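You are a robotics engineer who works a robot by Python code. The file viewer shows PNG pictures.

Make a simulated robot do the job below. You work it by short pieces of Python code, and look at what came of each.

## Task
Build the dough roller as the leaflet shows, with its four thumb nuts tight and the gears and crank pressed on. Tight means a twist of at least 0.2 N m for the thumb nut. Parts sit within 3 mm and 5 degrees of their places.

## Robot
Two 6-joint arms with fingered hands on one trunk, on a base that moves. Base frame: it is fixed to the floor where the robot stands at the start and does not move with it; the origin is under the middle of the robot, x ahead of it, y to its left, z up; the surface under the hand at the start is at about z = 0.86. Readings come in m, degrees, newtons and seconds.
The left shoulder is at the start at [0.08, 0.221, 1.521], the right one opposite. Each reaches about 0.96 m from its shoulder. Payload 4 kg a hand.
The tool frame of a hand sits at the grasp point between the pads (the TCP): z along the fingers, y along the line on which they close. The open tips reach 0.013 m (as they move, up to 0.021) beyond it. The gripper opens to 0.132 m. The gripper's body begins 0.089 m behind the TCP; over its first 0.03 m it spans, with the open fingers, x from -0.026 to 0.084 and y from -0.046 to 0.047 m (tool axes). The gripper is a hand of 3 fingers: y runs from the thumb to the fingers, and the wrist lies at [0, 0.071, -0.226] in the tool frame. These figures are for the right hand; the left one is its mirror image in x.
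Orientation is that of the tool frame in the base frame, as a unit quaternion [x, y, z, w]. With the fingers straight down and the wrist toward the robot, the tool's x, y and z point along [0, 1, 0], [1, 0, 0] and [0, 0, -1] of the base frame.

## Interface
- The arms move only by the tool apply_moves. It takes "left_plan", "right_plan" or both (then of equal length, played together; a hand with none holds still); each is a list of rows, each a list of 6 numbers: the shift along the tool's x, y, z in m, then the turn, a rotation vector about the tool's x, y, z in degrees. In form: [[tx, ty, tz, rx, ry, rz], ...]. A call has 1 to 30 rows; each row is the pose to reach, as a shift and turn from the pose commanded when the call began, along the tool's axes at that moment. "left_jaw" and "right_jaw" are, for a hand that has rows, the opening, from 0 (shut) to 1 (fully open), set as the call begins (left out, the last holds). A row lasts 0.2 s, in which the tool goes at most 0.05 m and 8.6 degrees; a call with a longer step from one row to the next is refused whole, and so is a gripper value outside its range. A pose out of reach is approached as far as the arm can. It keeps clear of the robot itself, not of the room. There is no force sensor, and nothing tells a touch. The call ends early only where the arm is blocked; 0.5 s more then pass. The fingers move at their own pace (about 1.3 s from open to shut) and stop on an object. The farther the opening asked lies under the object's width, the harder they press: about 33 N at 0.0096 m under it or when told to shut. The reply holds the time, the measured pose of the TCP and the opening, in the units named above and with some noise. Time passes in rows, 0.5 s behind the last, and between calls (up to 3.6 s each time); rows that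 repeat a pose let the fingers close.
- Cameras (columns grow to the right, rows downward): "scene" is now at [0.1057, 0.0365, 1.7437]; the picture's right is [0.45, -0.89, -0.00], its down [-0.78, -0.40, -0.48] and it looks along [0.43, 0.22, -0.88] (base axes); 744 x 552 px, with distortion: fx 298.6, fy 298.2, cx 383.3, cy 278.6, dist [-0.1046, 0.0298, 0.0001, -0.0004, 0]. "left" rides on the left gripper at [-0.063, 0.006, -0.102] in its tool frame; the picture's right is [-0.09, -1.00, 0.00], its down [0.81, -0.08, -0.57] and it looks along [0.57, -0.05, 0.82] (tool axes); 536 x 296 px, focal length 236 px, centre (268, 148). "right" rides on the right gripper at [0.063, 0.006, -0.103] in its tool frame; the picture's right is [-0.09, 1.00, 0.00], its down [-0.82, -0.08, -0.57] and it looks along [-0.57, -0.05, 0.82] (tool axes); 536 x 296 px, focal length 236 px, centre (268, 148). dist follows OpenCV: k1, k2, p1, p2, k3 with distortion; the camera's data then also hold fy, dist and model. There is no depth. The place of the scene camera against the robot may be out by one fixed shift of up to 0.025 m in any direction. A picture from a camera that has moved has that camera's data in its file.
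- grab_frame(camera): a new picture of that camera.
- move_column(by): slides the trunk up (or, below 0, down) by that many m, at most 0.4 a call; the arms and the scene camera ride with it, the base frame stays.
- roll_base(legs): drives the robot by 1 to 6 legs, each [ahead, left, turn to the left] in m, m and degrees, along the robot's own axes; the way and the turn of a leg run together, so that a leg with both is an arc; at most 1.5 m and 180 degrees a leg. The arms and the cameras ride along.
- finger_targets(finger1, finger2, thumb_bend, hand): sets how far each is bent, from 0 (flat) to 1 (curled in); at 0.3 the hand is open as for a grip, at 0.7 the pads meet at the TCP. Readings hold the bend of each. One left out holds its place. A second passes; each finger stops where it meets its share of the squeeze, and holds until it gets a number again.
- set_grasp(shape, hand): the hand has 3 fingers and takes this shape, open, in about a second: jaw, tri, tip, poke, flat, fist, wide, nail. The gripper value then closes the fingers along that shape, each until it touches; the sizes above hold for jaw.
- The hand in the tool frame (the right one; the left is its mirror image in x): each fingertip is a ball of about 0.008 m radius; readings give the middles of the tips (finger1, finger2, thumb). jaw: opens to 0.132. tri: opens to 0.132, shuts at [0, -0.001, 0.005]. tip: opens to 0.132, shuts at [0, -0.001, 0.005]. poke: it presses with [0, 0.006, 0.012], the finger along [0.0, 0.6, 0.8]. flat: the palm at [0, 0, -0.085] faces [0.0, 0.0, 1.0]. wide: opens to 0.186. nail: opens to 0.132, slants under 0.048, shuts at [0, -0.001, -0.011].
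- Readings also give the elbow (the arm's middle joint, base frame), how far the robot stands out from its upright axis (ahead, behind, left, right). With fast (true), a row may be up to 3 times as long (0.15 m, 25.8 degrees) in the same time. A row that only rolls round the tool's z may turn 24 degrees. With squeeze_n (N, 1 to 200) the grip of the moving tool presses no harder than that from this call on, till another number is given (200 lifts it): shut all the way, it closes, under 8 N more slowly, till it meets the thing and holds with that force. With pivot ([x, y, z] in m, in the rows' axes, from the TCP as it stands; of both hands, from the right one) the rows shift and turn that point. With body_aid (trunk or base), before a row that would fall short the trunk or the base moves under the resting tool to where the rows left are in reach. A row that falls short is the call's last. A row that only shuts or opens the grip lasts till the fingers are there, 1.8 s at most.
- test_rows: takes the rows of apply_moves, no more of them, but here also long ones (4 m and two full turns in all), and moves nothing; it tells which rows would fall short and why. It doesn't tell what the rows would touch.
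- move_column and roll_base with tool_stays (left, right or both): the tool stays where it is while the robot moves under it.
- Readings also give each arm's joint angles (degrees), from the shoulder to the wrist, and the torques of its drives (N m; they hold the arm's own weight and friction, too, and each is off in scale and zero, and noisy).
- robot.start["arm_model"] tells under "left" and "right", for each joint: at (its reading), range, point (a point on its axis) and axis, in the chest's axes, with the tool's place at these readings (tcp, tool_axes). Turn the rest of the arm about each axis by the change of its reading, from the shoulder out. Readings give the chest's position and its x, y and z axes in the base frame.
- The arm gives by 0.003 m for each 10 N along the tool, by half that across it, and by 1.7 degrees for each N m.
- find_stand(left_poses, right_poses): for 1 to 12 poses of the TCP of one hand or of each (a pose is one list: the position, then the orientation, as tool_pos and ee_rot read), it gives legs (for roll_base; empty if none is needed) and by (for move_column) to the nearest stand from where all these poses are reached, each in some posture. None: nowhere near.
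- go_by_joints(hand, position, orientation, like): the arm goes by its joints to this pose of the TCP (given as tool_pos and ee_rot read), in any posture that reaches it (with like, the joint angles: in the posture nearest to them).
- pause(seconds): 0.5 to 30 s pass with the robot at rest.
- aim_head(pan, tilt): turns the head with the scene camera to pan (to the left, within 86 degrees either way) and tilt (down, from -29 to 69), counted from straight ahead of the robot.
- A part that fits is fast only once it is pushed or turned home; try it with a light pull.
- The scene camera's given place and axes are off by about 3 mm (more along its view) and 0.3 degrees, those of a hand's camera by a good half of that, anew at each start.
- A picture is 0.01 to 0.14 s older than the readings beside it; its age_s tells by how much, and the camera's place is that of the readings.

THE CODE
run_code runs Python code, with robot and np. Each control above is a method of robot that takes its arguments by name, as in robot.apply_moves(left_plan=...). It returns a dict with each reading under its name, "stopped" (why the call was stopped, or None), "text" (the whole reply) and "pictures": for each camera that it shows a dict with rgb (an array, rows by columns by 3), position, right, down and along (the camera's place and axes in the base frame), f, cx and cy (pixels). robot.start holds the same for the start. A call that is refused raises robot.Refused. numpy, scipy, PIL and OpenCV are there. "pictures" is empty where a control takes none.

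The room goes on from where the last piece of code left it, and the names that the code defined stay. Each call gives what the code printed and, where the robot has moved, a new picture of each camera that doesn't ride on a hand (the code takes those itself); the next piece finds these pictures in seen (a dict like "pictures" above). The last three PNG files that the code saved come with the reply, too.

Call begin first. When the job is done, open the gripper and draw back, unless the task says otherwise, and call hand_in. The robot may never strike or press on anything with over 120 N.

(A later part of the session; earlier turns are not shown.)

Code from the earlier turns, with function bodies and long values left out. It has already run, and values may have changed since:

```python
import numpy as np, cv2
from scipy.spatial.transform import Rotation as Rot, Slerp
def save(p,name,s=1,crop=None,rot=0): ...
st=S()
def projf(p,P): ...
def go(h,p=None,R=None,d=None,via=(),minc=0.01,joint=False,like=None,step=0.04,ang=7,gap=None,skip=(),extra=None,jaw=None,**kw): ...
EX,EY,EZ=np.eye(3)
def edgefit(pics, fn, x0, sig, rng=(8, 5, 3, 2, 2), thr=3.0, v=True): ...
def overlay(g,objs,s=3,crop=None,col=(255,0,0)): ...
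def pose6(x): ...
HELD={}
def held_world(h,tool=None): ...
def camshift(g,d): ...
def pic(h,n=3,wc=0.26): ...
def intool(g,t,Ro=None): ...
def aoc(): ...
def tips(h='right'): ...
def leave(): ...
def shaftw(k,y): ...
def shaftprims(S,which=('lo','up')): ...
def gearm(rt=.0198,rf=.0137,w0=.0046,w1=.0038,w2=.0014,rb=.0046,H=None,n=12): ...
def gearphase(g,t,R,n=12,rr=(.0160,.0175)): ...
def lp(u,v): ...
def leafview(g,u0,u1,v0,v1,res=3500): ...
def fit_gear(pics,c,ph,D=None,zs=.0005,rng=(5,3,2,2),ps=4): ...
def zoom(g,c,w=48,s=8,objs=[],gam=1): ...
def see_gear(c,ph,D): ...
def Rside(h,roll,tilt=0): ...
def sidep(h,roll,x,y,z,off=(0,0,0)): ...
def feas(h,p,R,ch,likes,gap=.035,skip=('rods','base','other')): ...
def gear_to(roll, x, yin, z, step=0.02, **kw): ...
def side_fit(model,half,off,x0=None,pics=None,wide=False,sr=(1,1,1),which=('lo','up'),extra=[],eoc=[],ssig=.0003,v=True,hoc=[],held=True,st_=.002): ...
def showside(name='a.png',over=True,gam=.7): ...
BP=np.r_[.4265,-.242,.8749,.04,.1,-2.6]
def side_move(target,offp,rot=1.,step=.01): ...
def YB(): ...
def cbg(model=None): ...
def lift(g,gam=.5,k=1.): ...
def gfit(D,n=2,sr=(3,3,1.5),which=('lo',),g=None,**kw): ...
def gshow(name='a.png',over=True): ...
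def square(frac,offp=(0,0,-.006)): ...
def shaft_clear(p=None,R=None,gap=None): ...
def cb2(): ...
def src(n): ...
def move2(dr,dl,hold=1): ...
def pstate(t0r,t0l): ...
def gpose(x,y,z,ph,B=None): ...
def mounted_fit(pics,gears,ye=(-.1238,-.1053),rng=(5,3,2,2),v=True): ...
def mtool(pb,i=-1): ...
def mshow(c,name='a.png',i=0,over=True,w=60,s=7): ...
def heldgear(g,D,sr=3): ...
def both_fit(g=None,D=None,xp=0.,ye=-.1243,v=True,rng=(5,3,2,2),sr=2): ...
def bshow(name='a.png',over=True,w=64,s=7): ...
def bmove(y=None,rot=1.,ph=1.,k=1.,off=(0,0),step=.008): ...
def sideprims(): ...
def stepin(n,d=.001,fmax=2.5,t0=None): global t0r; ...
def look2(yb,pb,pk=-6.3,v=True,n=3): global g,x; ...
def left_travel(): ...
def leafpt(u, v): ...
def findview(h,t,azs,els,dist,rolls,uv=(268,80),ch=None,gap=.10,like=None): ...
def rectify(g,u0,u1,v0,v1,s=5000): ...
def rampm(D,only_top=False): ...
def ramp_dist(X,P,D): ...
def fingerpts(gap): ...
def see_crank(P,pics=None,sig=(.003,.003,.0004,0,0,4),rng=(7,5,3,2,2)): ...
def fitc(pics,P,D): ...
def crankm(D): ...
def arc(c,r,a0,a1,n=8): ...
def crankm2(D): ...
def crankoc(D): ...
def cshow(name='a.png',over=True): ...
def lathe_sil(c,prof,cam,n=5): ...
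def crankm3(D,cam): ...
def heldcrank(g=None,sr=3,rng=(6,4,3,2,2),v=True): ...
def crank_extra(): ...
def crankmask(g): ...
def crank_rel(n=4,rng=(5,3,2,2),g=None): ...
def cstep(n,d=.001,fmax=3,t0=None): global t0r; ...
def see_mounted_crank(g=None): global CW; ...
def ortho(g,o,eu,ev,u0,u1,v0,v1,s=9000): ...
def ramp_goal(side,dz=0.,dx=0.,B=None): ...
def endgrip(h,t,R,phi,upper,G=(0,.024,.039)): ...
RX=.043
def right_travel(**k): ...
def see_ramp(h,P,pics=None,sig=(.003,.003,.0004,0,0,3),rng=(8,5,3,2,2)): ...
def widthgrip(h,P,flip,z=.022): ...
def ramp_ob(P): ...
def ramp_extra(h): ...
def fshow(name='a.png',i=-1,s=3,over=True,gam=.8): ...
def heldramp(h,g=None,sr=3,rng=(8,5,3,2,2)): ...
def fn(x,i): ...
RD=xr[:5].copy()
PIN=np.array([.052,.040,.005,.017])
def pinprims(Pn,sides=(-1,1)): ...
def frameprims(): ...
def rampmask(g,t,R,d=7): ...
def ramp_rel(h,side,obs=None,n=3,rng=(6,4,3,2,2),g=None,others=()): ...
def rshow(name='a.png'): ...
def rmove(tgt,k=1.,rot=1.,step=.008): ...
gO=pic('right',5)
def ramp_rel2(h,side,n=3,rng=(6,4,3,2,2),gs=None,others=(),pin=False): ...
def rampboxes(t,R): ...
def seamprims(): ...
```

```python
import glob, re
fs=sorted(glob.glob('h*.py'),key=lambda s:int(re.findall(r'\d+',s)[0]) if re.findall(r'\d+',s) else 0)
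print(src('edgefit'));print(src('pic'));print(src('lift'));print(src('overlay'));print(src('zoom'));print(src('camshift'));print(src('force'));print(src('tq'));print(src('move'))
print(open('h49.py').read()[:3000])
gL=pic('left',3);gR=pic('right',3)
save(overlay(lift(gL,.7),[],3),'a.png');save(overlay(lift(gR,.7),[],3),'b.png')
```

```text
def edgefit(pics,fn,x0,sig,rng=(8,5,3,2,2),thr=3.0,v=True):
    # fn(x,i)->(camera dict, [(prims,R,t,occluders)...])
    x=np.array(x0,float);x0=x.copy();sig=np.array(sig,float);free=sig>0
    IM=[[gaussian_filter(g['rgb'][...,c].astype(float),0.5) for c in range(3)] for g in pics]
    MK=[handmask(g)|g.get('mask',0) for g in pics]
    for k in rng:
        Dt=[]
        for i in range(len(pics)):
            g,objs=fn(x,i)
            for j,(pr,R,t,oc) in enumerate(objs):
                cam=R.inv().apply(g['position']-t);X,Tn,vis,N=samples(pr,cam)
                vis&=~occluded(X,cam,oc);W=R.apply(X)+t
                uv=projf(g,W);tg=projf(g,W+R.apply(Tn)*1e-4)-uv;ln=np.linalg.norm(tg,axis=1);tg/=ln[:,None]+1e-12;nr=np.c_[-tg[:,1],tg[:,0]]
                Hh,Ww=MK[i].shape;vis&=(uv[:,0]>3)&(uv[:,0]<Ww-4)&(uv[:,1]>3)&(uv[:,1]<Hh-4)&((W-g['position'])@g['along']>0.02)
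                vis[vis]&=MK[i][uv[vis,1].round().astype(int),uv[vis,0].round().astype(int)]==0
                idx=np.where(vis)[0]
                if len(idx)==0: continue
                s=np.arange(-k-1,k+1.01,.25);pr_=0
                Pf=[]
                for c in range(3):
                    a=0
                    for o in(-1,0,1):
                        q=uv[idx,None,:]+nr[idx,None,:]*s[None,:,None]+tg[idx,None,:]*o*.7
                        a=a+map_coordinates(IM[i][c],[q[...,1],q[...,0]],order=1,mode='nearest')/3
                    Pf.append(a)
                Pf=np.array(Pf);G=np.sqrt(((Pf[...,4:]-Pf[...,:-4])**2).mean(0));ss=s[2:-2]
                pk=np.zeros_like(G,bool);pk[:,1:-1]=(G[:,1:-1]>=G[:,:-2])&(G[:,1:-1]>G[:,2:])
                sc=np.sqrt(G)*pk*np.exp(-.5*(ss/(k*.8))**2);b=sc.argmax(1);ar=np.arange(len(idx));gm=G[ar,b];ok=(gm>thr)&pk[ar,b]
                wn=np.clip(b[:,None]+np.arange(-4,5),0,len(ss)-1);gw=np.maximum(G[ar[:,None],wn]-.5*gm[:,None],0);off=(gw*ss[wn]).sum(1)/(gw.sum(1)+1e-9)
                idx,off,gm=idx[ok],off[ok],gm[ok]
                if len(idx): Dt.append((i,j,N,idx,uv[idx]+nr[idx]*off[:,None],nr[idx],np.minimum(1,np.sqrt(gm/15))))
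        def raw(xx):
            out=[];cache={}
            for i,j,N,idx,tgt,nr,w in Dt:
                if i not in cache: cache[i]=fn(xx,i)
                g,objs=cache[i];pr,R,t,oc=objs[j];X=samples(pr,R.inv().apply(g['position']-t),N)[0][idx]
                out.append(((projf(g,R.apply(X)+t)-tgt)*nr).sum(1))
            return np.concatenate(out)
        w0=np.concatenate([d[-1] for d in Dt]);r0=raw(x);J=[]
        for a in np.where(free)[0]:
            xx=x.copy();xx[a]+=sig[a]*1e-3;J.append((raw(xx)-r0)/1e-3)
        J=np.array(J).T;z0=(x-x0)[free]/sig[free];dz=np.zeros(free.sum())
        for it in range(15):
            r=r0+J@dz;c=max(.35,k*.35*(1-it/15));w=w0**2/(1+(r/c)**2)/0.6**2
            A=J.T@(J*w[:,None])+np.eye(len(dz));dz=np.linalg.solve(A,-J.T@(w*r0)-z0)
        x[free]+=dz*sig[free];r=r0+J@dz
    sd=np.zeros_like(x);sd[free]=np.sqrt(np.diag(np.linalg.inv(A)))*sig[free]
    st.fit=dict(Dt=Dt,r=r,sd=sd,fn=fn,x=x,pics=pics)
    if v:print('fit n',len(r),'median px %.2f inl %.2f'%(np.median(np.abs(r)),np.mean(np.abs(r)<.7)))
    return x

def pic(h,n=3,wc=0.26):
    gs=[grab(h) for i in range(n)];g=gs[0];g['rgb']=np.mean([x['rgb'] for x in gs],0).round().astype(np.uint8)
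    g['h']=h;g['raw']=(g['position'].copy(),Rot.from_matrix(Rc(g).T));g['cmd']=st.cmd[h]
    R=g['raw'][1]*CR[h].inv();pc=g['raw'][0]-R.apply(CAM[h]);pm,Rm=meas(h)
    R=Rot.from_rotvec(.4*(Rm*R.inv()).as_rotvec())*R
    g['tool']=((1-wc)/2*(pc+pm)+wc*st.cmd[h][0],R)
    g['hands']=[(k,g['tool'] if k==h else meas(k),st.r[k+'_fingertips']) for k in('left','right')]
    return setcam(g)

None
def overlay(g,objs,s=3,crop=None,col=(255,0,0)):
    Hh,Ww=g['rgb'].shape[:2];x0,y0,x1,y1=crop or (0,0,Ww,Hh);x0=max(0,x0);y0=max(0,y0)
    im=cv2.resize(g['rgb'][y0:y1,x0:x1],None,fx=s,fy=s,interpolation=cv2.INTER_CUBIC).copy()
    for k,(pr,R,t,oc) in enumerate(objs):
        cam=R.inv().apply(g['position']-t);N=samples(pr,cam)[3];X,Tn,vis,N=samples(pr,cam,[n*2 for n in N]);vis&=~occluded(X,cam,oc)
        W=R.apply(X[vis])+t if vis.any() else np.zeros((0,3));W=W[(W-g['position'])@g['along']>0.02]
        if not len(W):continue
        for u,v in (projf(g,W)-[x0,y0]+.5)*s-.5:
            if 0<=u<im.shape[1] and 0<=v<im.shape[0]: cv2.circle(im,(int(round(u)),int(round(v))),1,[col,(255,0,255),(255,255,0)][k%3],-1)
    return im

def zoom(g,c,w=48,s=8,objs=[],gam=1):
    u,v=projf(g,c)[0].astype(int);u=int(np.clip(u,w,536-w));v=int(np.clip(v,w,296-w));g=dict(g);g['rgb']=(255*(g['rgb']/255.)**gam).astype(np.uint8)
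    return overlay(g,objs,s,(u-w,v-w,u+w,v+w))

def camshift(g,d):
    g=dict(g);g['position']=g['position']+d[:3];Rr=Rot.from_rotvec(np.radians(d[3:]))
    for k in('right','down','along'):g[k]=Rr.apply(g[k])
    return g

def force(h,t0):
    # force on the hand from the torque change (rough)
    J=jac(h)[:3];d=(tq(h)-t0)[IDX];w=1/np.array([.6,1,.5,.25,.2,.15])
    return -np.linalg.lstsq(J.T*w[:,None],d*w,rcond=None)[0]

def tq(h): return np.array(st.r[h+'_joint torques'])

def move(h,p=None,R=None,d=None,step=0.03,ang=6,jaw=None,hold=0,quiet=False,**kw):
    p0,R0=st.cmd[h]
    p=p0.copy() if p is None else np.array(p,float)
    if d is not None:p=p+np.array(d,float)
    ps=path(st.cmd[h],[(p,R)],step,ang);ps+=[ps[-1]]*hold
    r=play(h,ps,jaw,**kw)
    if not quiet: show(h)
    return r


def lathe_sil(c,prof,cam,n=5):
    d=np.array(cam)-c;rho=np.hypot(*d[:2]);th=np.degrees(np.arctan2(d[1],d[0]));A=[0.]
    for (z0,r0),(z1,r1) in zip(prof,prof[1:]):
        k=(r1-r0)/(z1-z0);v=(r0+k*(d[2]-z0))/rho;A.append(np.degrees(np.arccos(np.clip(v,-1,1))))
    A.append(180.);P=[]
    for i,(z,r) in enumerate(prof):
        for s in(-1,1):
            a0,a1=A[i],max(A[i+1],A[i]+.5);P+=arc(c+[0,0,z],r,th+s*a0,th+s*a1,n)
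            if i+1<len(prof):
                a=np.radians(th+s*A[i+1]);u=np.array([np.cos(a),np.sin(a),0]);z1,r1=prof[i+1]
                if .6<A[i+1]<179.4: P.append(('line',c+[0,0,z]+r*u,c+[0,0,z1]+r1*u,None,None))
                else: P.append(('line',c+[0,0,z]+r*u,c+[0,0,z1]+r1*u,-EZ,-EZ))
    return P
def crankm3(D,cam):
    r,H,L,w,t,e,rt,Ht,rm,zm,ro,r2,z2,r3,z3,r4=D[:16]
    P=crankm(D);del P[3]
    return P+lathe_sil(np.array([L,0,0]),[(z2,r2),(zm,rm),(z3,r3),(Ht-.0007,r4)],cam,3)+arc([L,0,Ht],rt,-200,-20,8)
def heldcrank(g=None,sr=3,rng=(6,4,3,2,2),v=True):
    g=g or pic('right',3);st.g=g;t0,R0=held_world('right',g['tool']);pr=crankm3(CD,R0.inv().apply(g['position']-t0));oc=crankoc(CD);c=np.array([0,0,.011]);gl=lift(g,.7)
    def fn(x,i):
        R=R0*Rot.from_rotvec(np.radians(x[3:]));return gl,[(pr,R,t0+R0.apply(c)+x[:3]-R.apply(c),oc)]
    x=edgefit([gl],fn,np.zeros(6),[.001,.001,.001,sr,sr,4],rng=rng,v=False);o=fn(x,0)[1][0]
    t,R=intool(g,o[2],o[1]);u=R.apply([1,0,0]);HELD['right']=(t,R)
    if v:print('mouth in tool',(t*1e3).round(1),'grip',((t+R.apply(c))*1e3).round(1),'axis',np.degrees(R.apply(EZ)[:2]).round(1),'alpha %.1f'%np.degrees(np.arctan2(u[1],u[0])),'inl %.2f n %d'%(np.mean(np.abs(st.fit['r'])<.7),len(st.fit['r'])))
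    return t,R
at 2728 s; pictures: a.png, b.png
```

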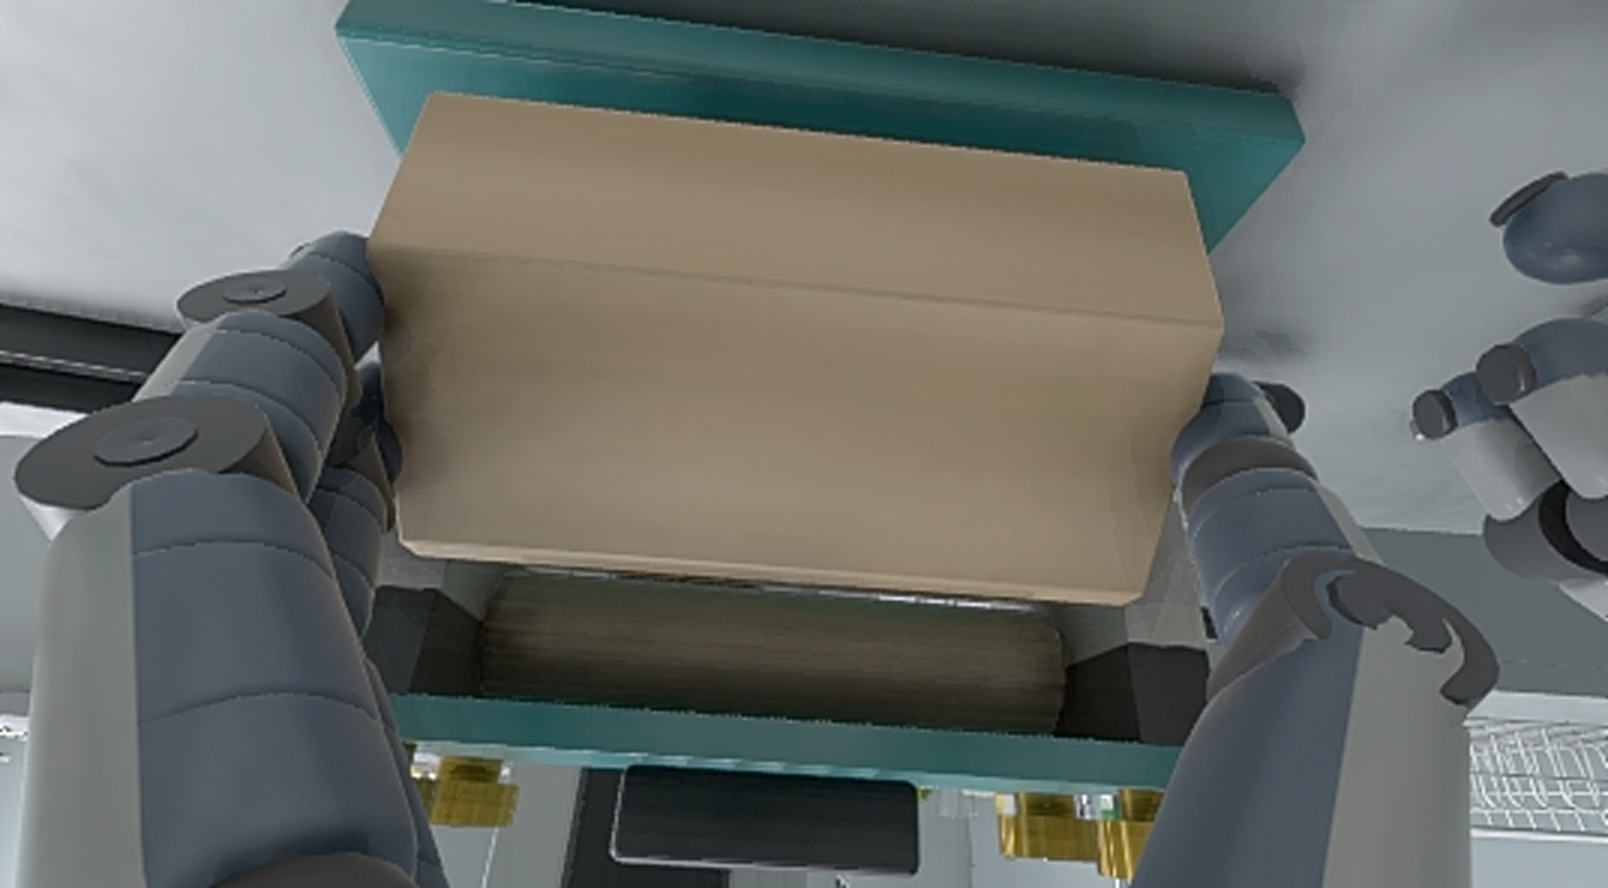

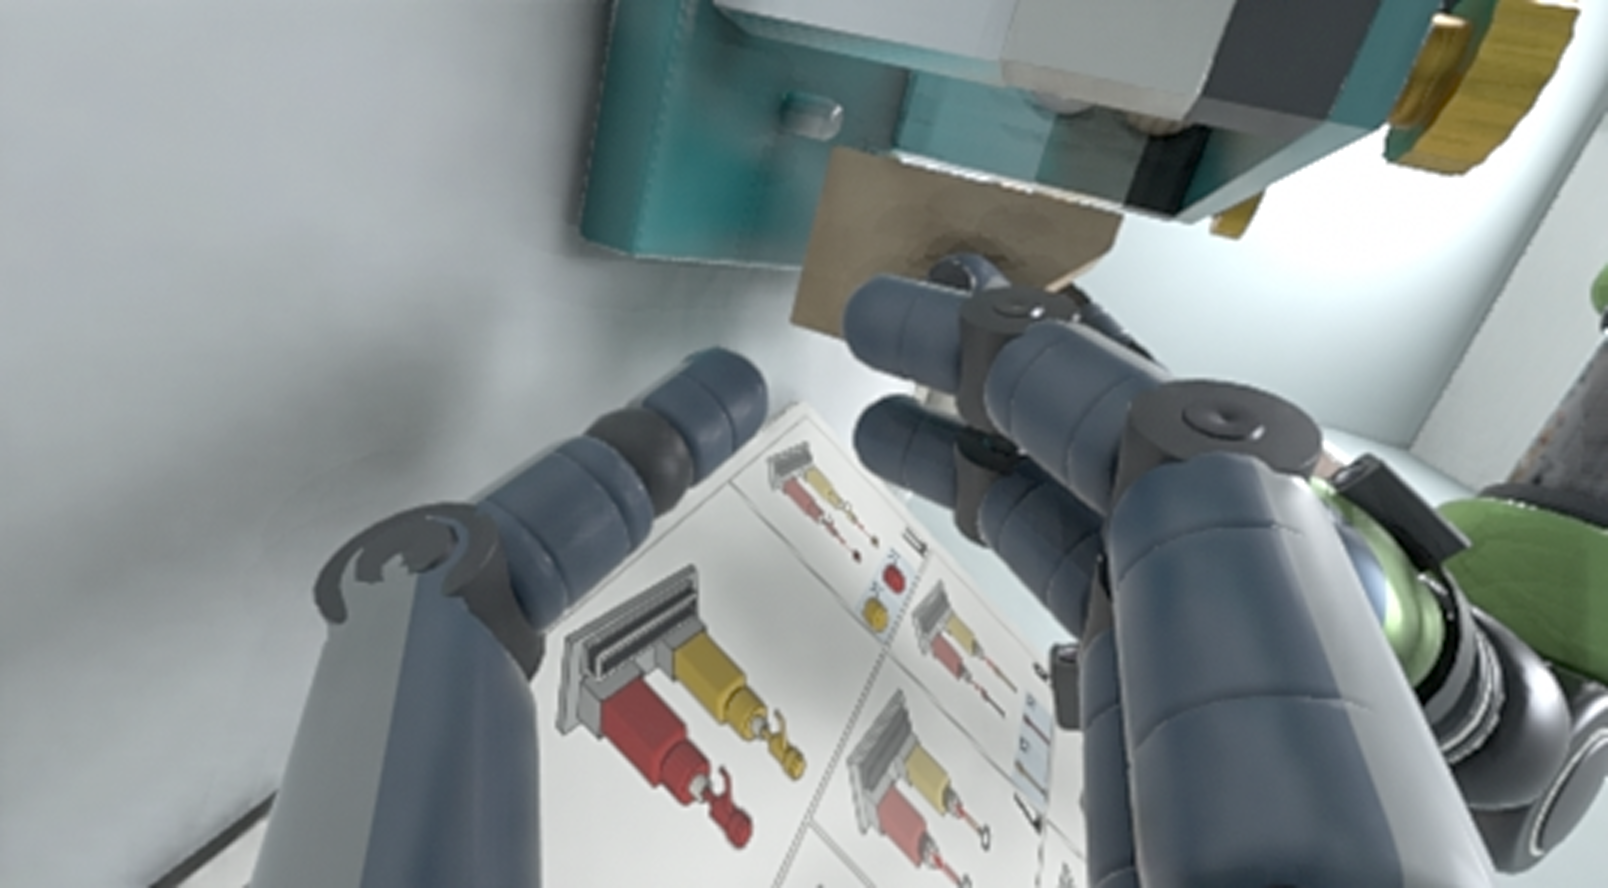

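```python
print(HELD['left'][0],HELD['left'][1].as_rotvec())
for k in range(3): heldramp('left',gL,rng=(6,4,3,2,2))
fshow('a.png',0)
print(HELD['left'][0],HELD['left'][1].as_rotvec())
fp=frameprims()+seamprims()+pinprims(PIN,(1,))
t,R=held_world('left')
save(overlay(lift(gR,.7),[(fp,*pose6(BP),aoc()),(rampm(RD),R,t,[])],3),'b.png')
print(gR['position'],gL['position'])
```

```text
[0.0028 0.0007 0.049 ] [-1.9282  1.9555 -0.4238]
held ramp shift [-0.1 -0.  -0.   0.1 -0.   0. ] inl 0.72 n 134 gap 0.1252
held ramp shift [-0.1 -0.  -0.1  0.   0.  -0. ] inl 0.70 n 135 gap 0.1252
held ramp shift [ 0.  0.  0. -0. -0.  0.] inl 0.72 n 134 gap 0.1252
[0.0028 0.0007 0.049 ] [-1.9267  1.954  -0.4254]
[ 0.4937 -0.4774  0.9614] [ 0.6142 -0.2438  1.007 ]
at 2728 s; pictures: a.png, b.png
```

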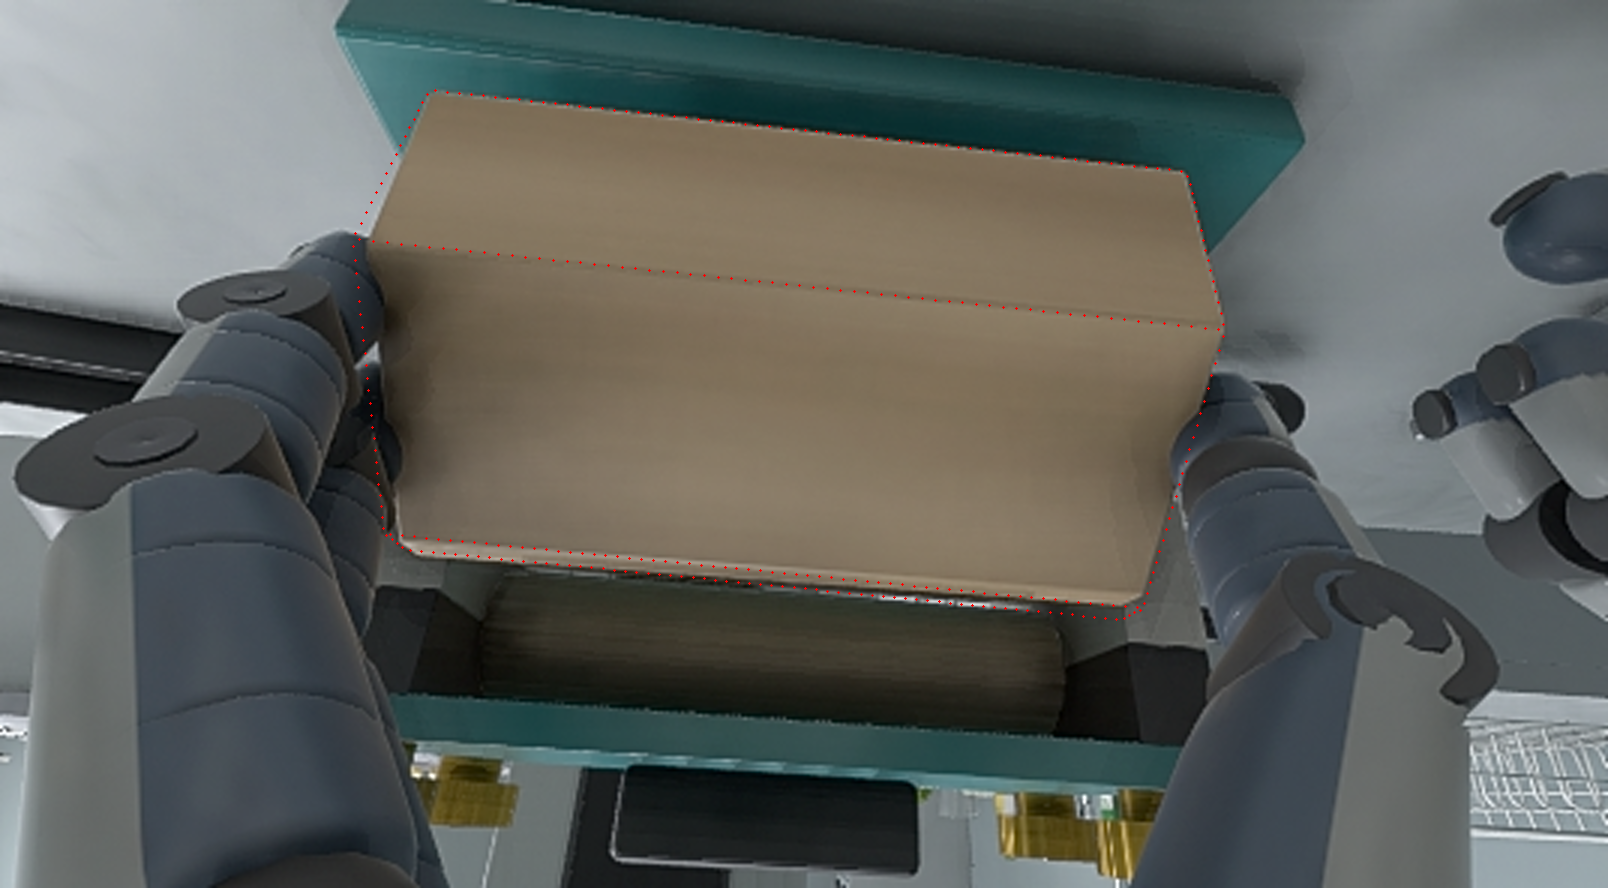

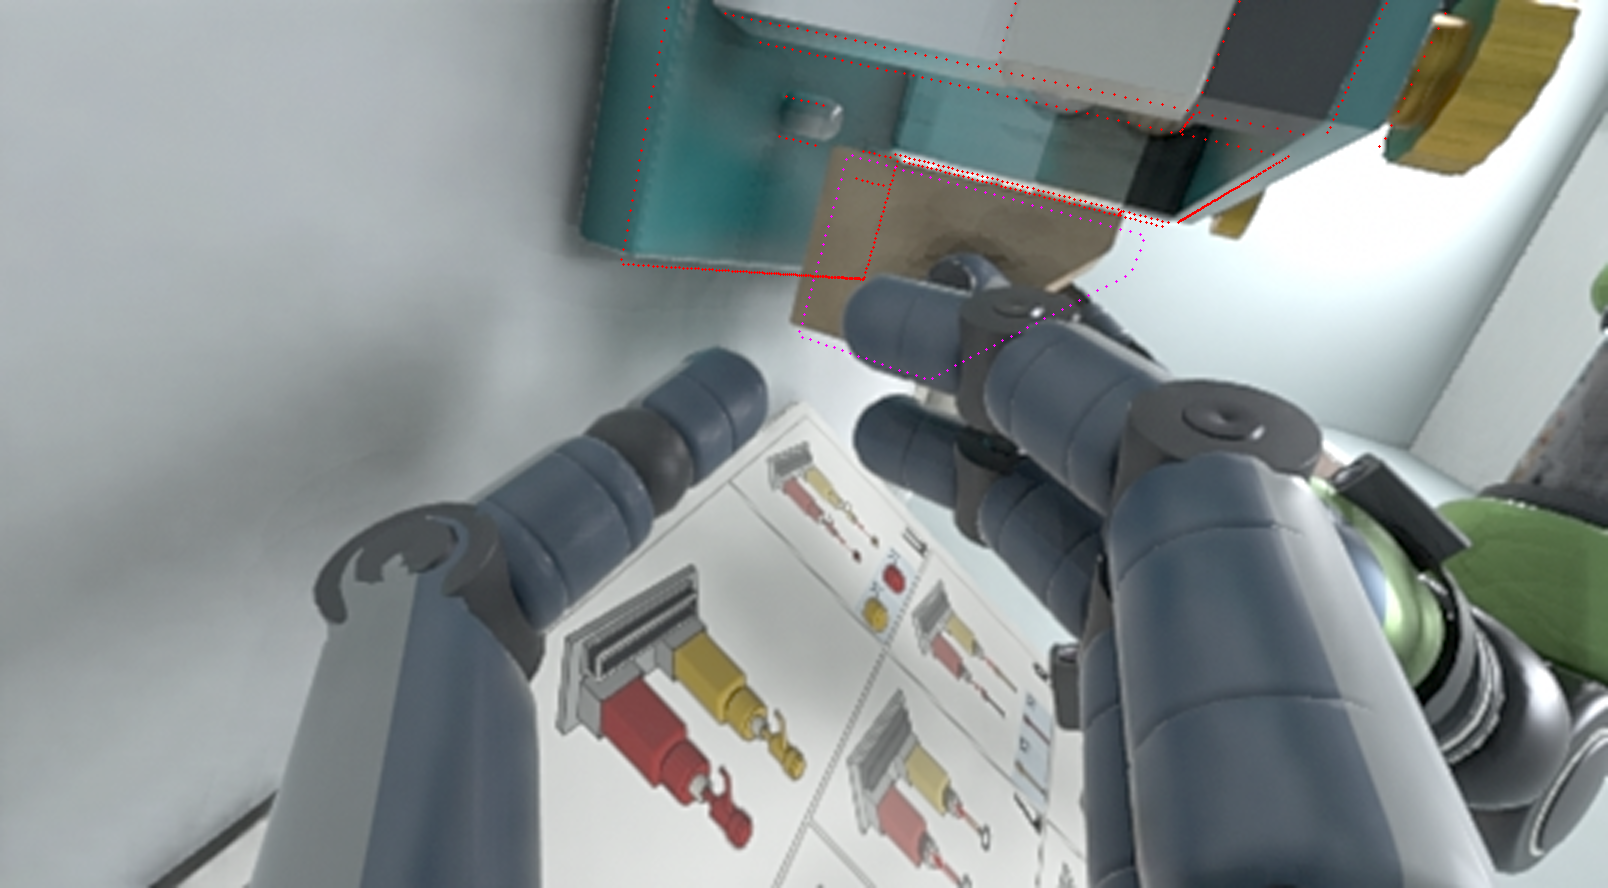

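```python
from scipy.optimize import least_squares
L_,W_,H_,h_,f_=RD
t0,R0=held_world('left',gL['tool'])
def corners(D):
    L,W,H,h,f=D
    return np.array([[s*L/2,y,z] for y,z in((W,0),(W,h),(f,H),(0,H)) for s in(-1,1)])
V=corners(RD)
print((projf(gL,t0+R0.apply(V))+.5)*3-.5)
```

```text
[[ 428.6027   89.5691]
 [1186.4441  171.2182]
 [ 352.4565  238.6418]
 [1224.7926  329.7589]
 [ 383.6097  533.4305]
 [1142.3894  608.06  ]
 [ 404.2909  549.0483]
 [1121.3625  619.3718]]
at 2728 s; pictures: none, as the robot has not moved
```

```python
uv=(np.array([[432,93],[1186,173],[369,238],[1224,326],[401,540],[1146,592],[416,554],[1135,603]])+.5)/3-.5
c=np.array([0,.022,.03])
def pz(x):
    R=R0*Rot.from_rotvec(np.radians(x[3:6]));return t0+R0.apply(c)+x[:3]*1e-3-R.apply(c),R
def res(x):
    t,R=pz(x);return (projf(gL,t+R.apply(V))-uv).ravel()
s=least_squares(res,np.zeros(6));print(s.x.round(2),s.fun.round(2))
t,R=pz(s.x);HELD['left']=intool(gL,t,R)
heldramp('left',gL,rng=(3,2,2));fshow('a.png',0)
t,R=held_world('left');print(t,R.as_euler('xyz',degrees=True),ramp_goal(1)[0],ramp_goal(1)[1].as_euler('xyz',degrees=True))
print(HELD['left'][0],HELD['left'][1].as_rotvec(), tips('left'))
save(overlay(lift(gR,.7),[(fp,*pose6(BP),aoc()),(rampm(RD),R,t,[])],3),'b.png')
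```

```text
[-1.13 -2.38 -1.3  -0.16  2.2  -1.78] [ 1.29 -0.94 -0.99 -0.6  -0.08  1.21  1.25 -0.83 -0.76 -0.11  1.09  0.29  0.44  0.37 -2.56  0.54]
held ramp shift [ 0.2  0.5  0.1 -0.1 -0.2  0.2] inl 0.96 n 144 gap 0.1252
[ 0.484  -0.2437  0.9027] [ -1.1547   0.1503 -92.3563] [ 0.4701 -0.2432  0.8748] [ -0.1008   0.038  -92.3176]
[0.0032 0.0004 0.0505] [-1.9644  1.9546 -0.4659] [[-11.3, 72.8, 5.7], [11.8, 72.0, 3.8], [0.5, -73.1, 2.1]]
at 2728 s; pictures: a.png, b.png
```

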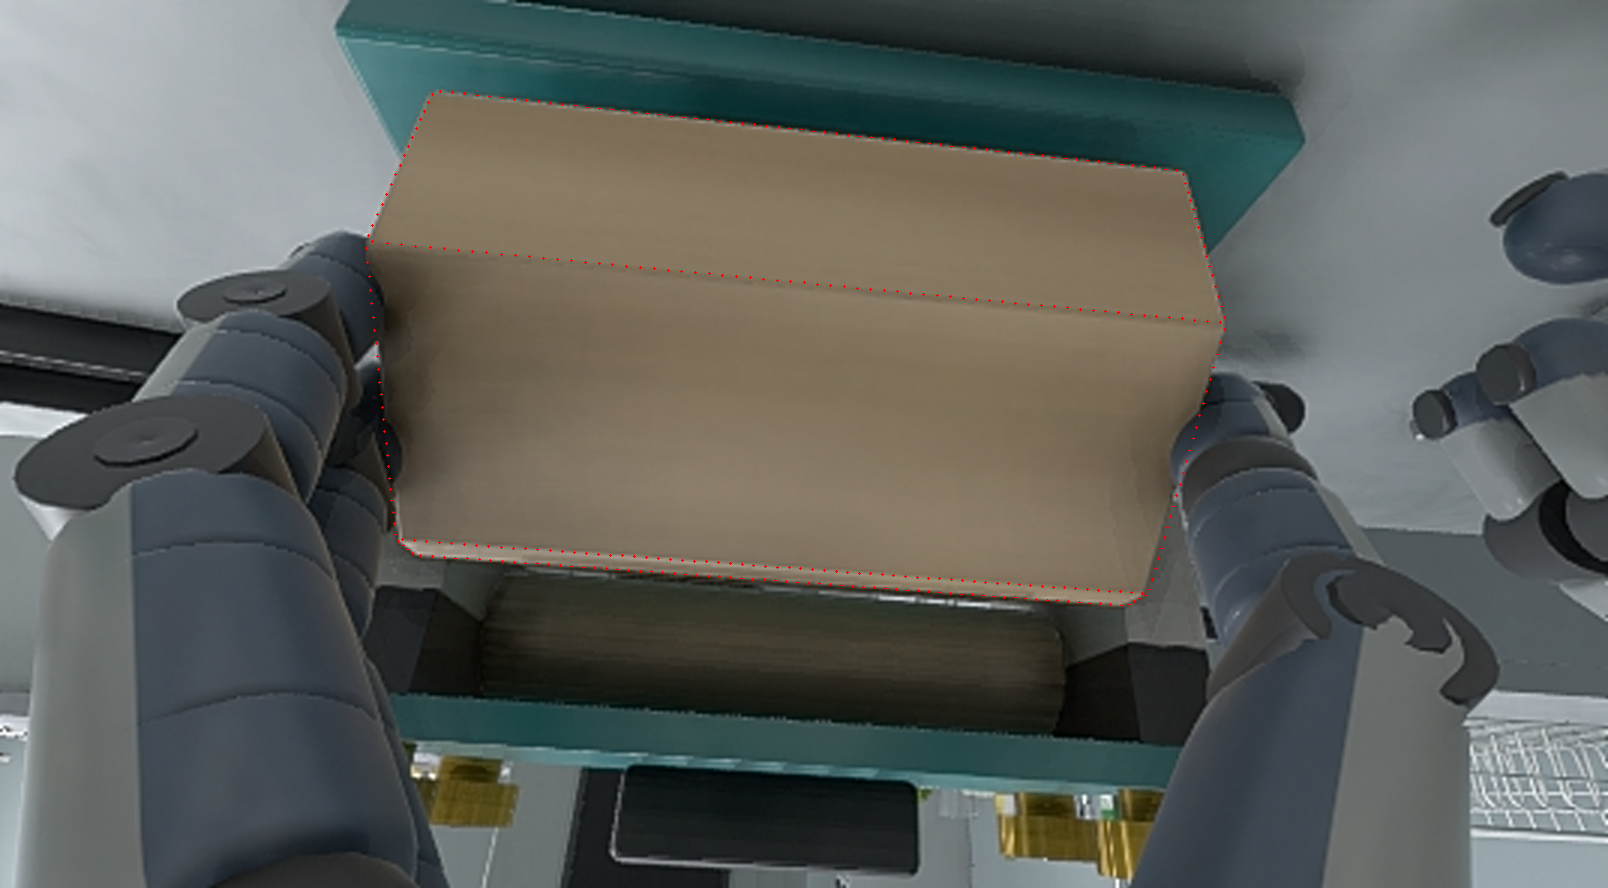

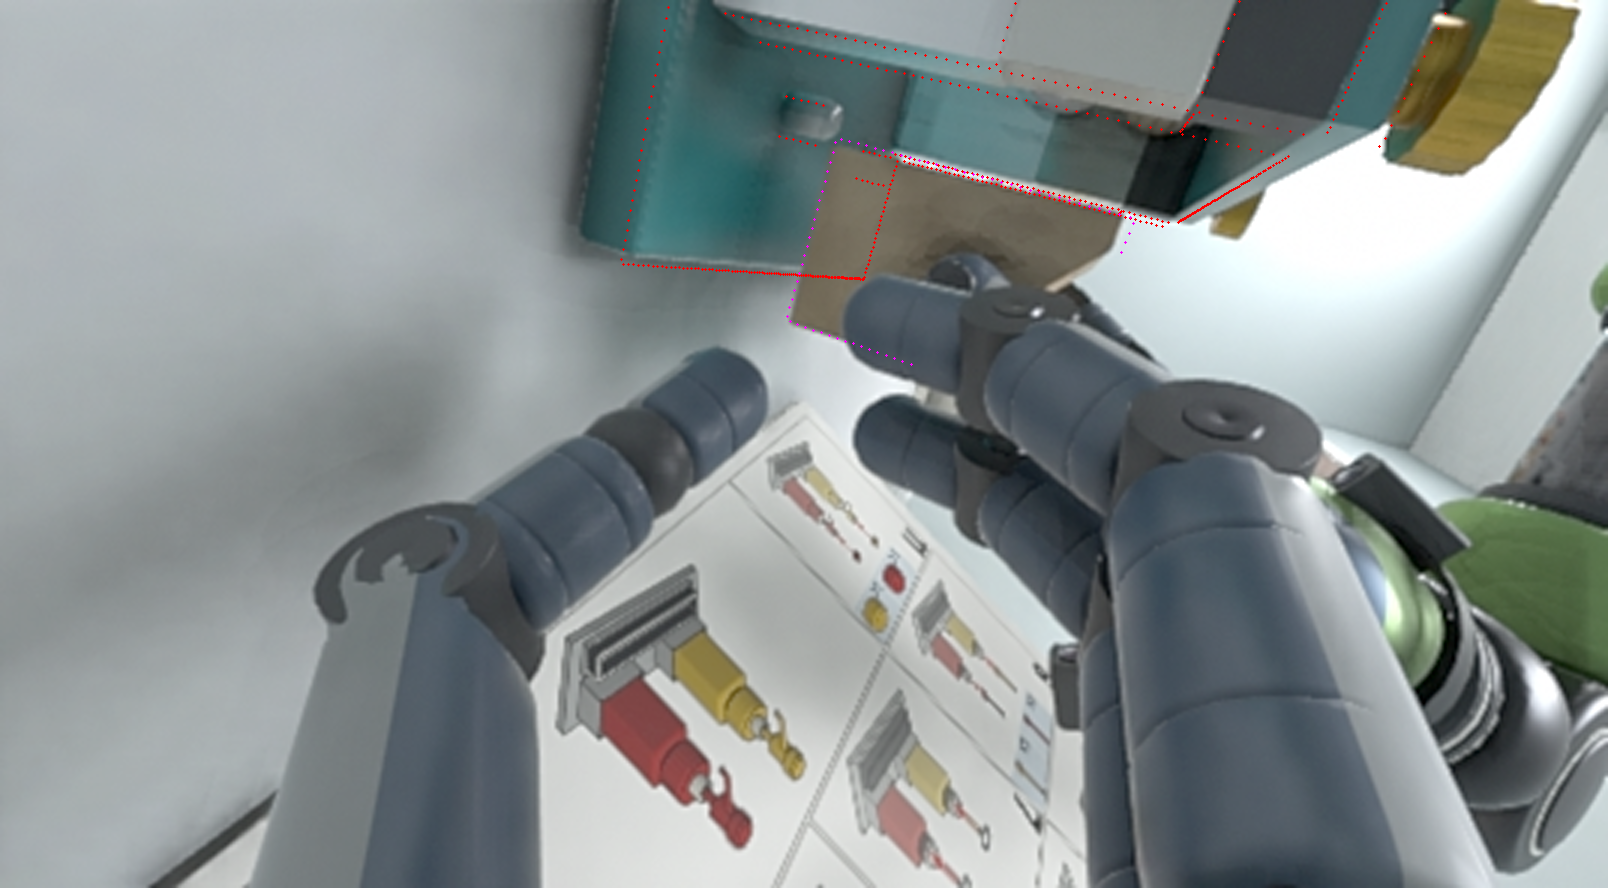

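```python
H0=HELD['left']
st.Bq=BP.copy();st.Bq[:2]+=[-.002,-.002];st.cq=np.zeros(6)
ramp_rel2('left',1,rng=(4,3,2,2),gs=[gL,gR],pin=True)
fshow('a.png',0);fshow('b.png',1)
```

```text
ramp-goal [16.99  3.97 27.33] rot [ 0.55  0.95 -0.64] | dB [-2.3 -3.6  0.2 -0.1 -0.1  0.5] cam [ 1.2 -4.   0.5  0.1  0.3  0.4] inl 0.78 slip [-0.1 -0.1 -0.   0.2  0.1 -0.2] [51.5 40.   5.3 17. ]
at 2728 s; pictures: a.png, b.png
```

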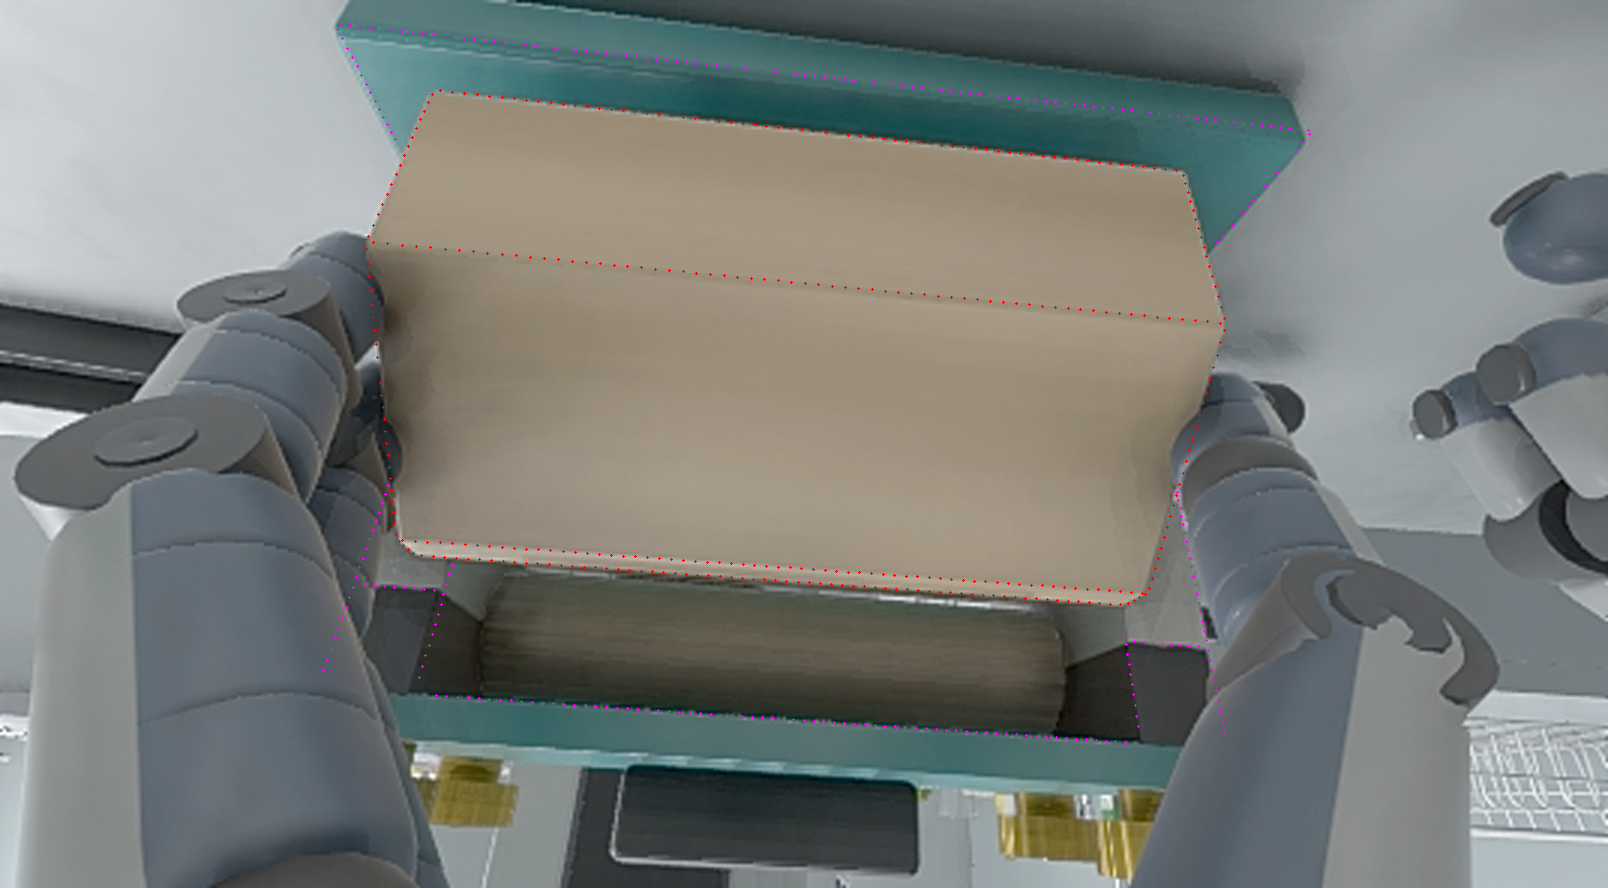

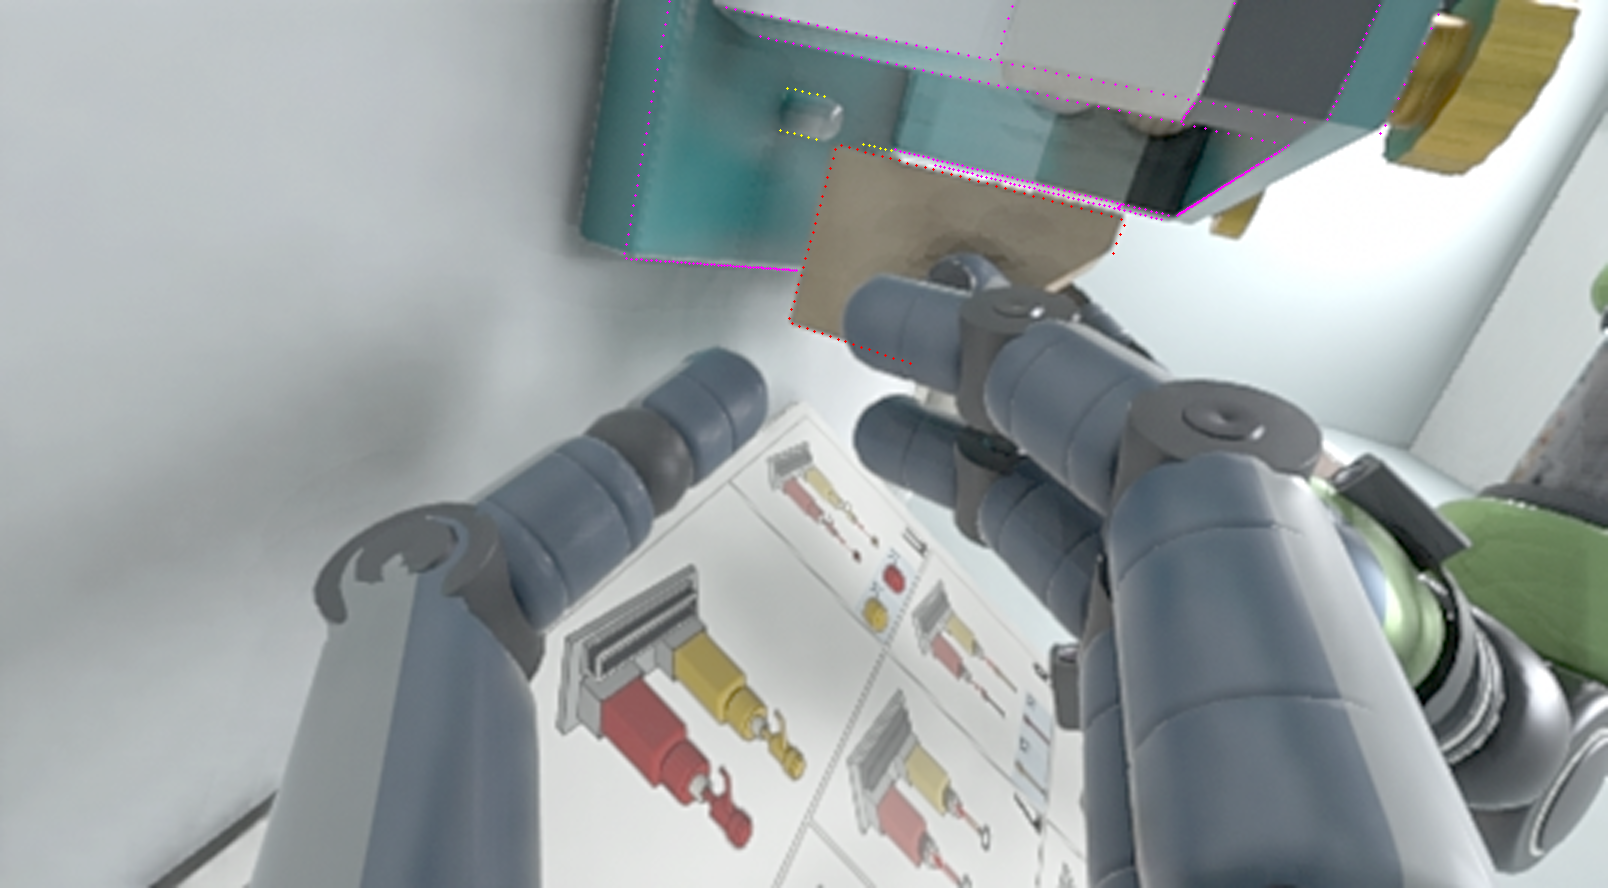

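```python
pH=st.cmd['left']
print(feas('left',pH[0]+[0,0,.14],pH[1]) if 0 else '')
print(src('go'))
r=go('left',d=[0,0,.14],extra=ramp_extra('left'))
gL2=pic('left',3);gR2=pic('right',4)
t,R=held_world('left')
save(overlay(lift(gR2,.6),[],3),'b.png')
```

```text
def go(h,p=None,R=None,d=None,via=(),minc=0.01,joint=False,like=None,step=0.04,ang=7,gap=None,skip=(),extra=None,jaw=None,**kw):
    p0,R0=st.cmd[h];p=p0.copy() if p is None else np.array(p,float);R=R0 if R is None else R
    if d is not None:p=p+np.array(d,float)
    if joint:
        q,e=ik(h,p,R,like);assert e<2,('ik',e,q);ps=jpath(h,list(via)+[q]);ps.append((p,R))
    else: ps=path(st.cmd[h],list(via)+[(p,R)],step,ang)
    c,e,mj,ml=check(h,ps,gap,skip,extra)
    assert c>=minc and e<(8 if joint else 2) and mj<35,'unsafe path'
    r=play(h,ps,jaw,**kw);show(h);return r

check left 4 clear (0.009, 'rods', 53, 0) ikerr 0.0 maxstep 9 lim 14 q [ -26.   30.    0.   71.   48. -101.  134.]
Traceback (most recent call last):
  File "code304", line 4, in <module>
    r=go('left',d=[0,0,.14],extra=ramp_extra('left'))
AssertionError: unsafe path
at 2728 s; pictures: none, as the robot has not moved
```

```python
r=go('left',d=[0,0,.14],extra=ramp_extra('left'),minc=.005,step=.025)
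gL2=pic('left',3);gR2=pic('right',4)
t,R=held_world('left')
save(overlay(lift(gR2,.6),[],3),'b.png')
```

```text
check left 6 clear (0.009, 'rods', 53, 0) ikerr 0.0 maxstep 6 lim 14 q [ -26.   30.    0.   71.   48. -101.  134.]
left pos [ 0.5105 -0.2432  1.0862] err mm [-0.   2.1  0.3] deg [ 0.2 -0.1  0. ] gap 0.1252 q [-26.0, 28.6, 0.0, 73.2, 48.0, -101.8, 134.8]
at 2730 s; pictures: scene, b.png
```

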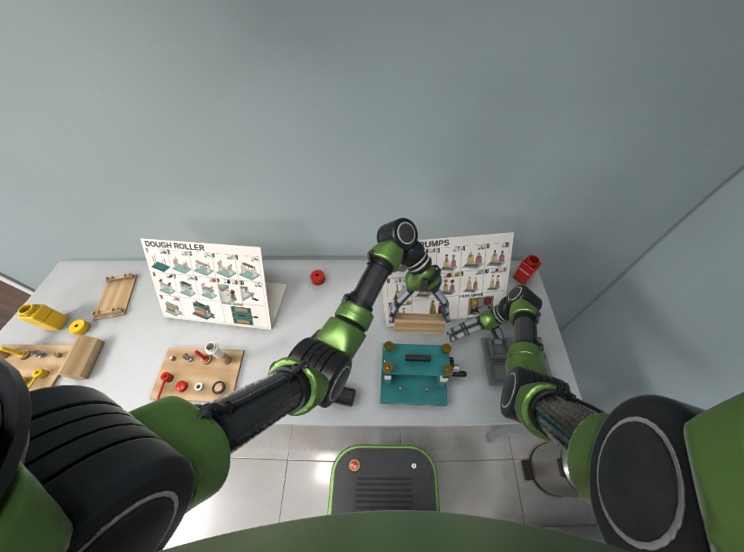

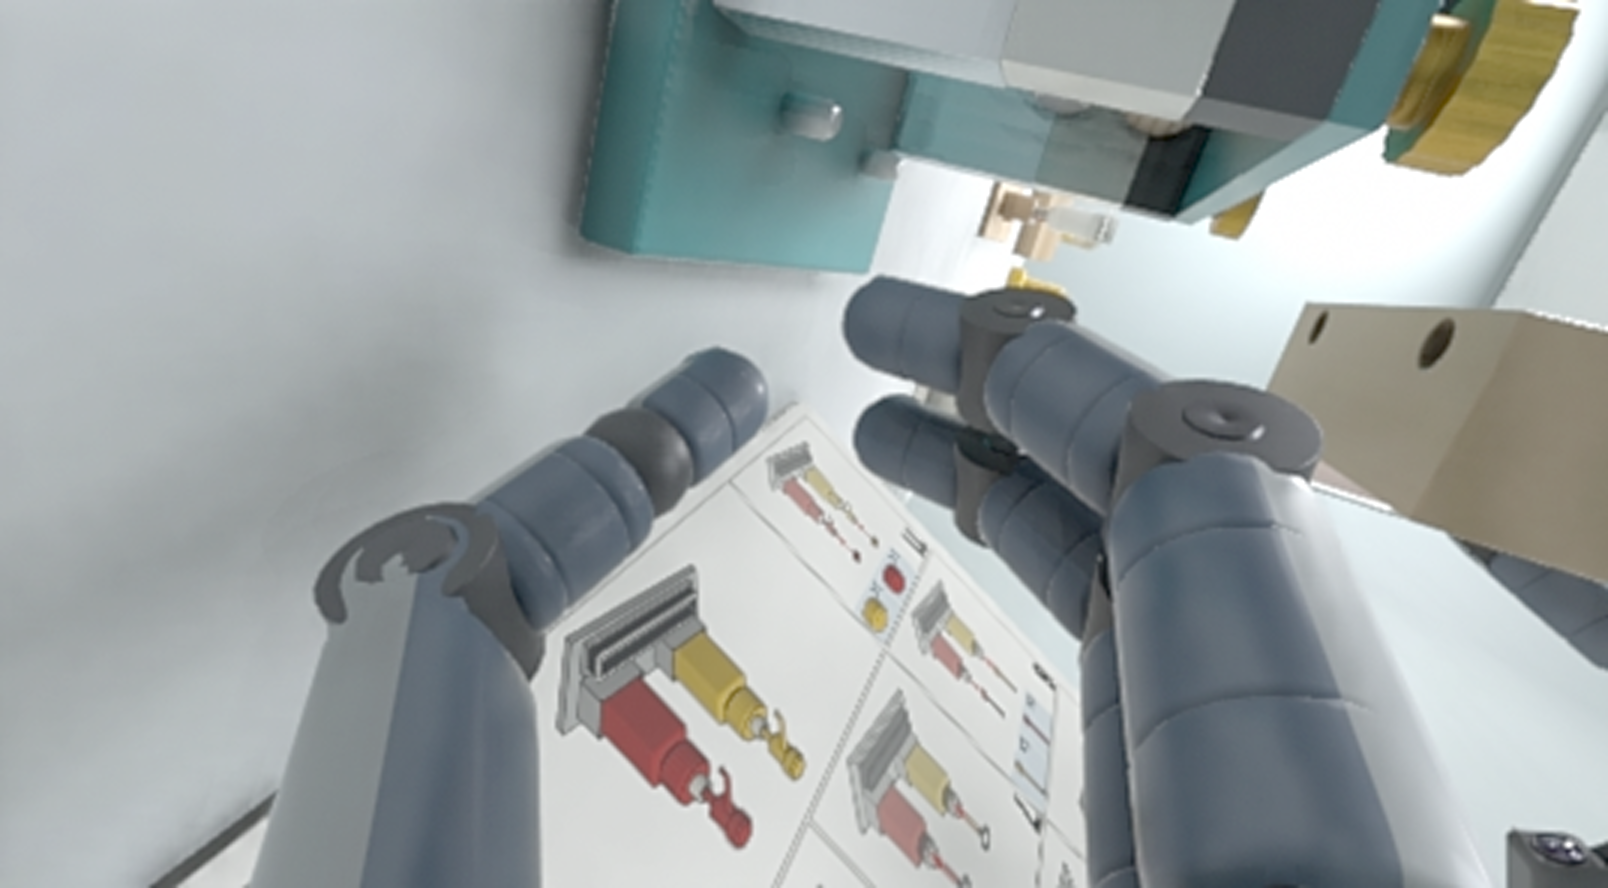

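```python
t0,R0=held_world('left',gL2['tool']);pr=rampm(RD);c=np.array([0,.022,.03]);gl=lift(gR2,.8)
def fh(x,i):
    R=R0*Rot.from_rotvec(np.radians(x[3:6]));t=t0+R0.apply(c)+x[:3]-R.apply(c)
    return gl,[(pr+[('circ',[s*x[6],x[7],0],-EZ,x[8]) for s in(-1,1)],R,t,[])]
print(src('samples'))
x0=np.r_[np.zeros(6),.04,.009,.0055]
save(overlay(gl,fh(x0,0)[1],8,(400,80,536,200)),'a.png')
```

```text
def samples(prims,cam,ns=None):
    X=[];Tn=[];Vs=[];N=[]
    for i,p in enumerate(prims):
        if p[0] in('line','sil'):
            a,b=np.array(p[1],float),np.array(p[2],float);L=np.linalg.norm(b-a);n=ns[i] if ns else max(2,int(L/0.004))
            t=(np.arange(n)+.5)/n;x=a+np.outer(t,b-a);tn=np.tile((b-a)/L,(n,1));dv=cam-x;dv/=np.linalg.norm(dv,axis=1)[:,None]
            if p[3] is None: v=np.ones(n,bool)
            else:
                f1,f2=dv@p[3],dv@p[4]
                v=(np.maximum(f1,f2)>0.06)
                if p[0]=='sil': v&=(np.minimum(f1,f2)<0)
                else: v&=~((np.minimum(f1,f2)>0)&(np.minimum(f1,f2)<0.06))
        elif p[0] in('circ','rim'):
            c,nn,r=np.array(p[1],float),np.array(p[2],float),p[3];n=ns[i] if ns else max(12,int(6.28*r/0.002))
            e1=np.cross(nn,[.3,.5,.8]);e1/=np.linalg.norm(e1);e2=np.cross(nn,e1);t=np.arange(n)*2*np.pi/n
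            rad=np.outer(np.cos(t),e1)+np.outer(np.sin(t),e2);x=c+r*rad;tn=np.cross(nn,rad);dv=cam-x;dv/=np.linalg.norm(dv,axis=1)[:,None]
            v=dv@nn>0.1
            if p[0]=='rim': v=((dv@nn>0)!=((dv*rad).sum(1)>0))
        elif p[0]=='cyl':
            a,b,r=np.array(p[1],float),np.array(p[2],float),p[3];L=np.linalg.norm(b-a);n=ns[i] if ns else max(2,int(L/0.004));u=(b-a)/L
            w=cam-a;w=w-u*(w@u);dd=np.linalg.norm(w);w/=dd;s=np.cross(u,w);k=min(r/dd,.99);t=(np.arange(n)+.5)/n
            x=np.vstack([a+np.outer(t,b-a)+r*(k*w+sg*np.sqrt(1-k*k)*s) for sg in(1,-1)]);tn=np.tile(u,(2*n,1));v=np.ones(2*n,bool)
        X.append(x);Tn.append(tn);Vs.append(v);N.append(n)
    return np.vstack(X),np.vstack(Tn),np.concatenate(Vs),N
at 2730 s; pictures: a.png
```

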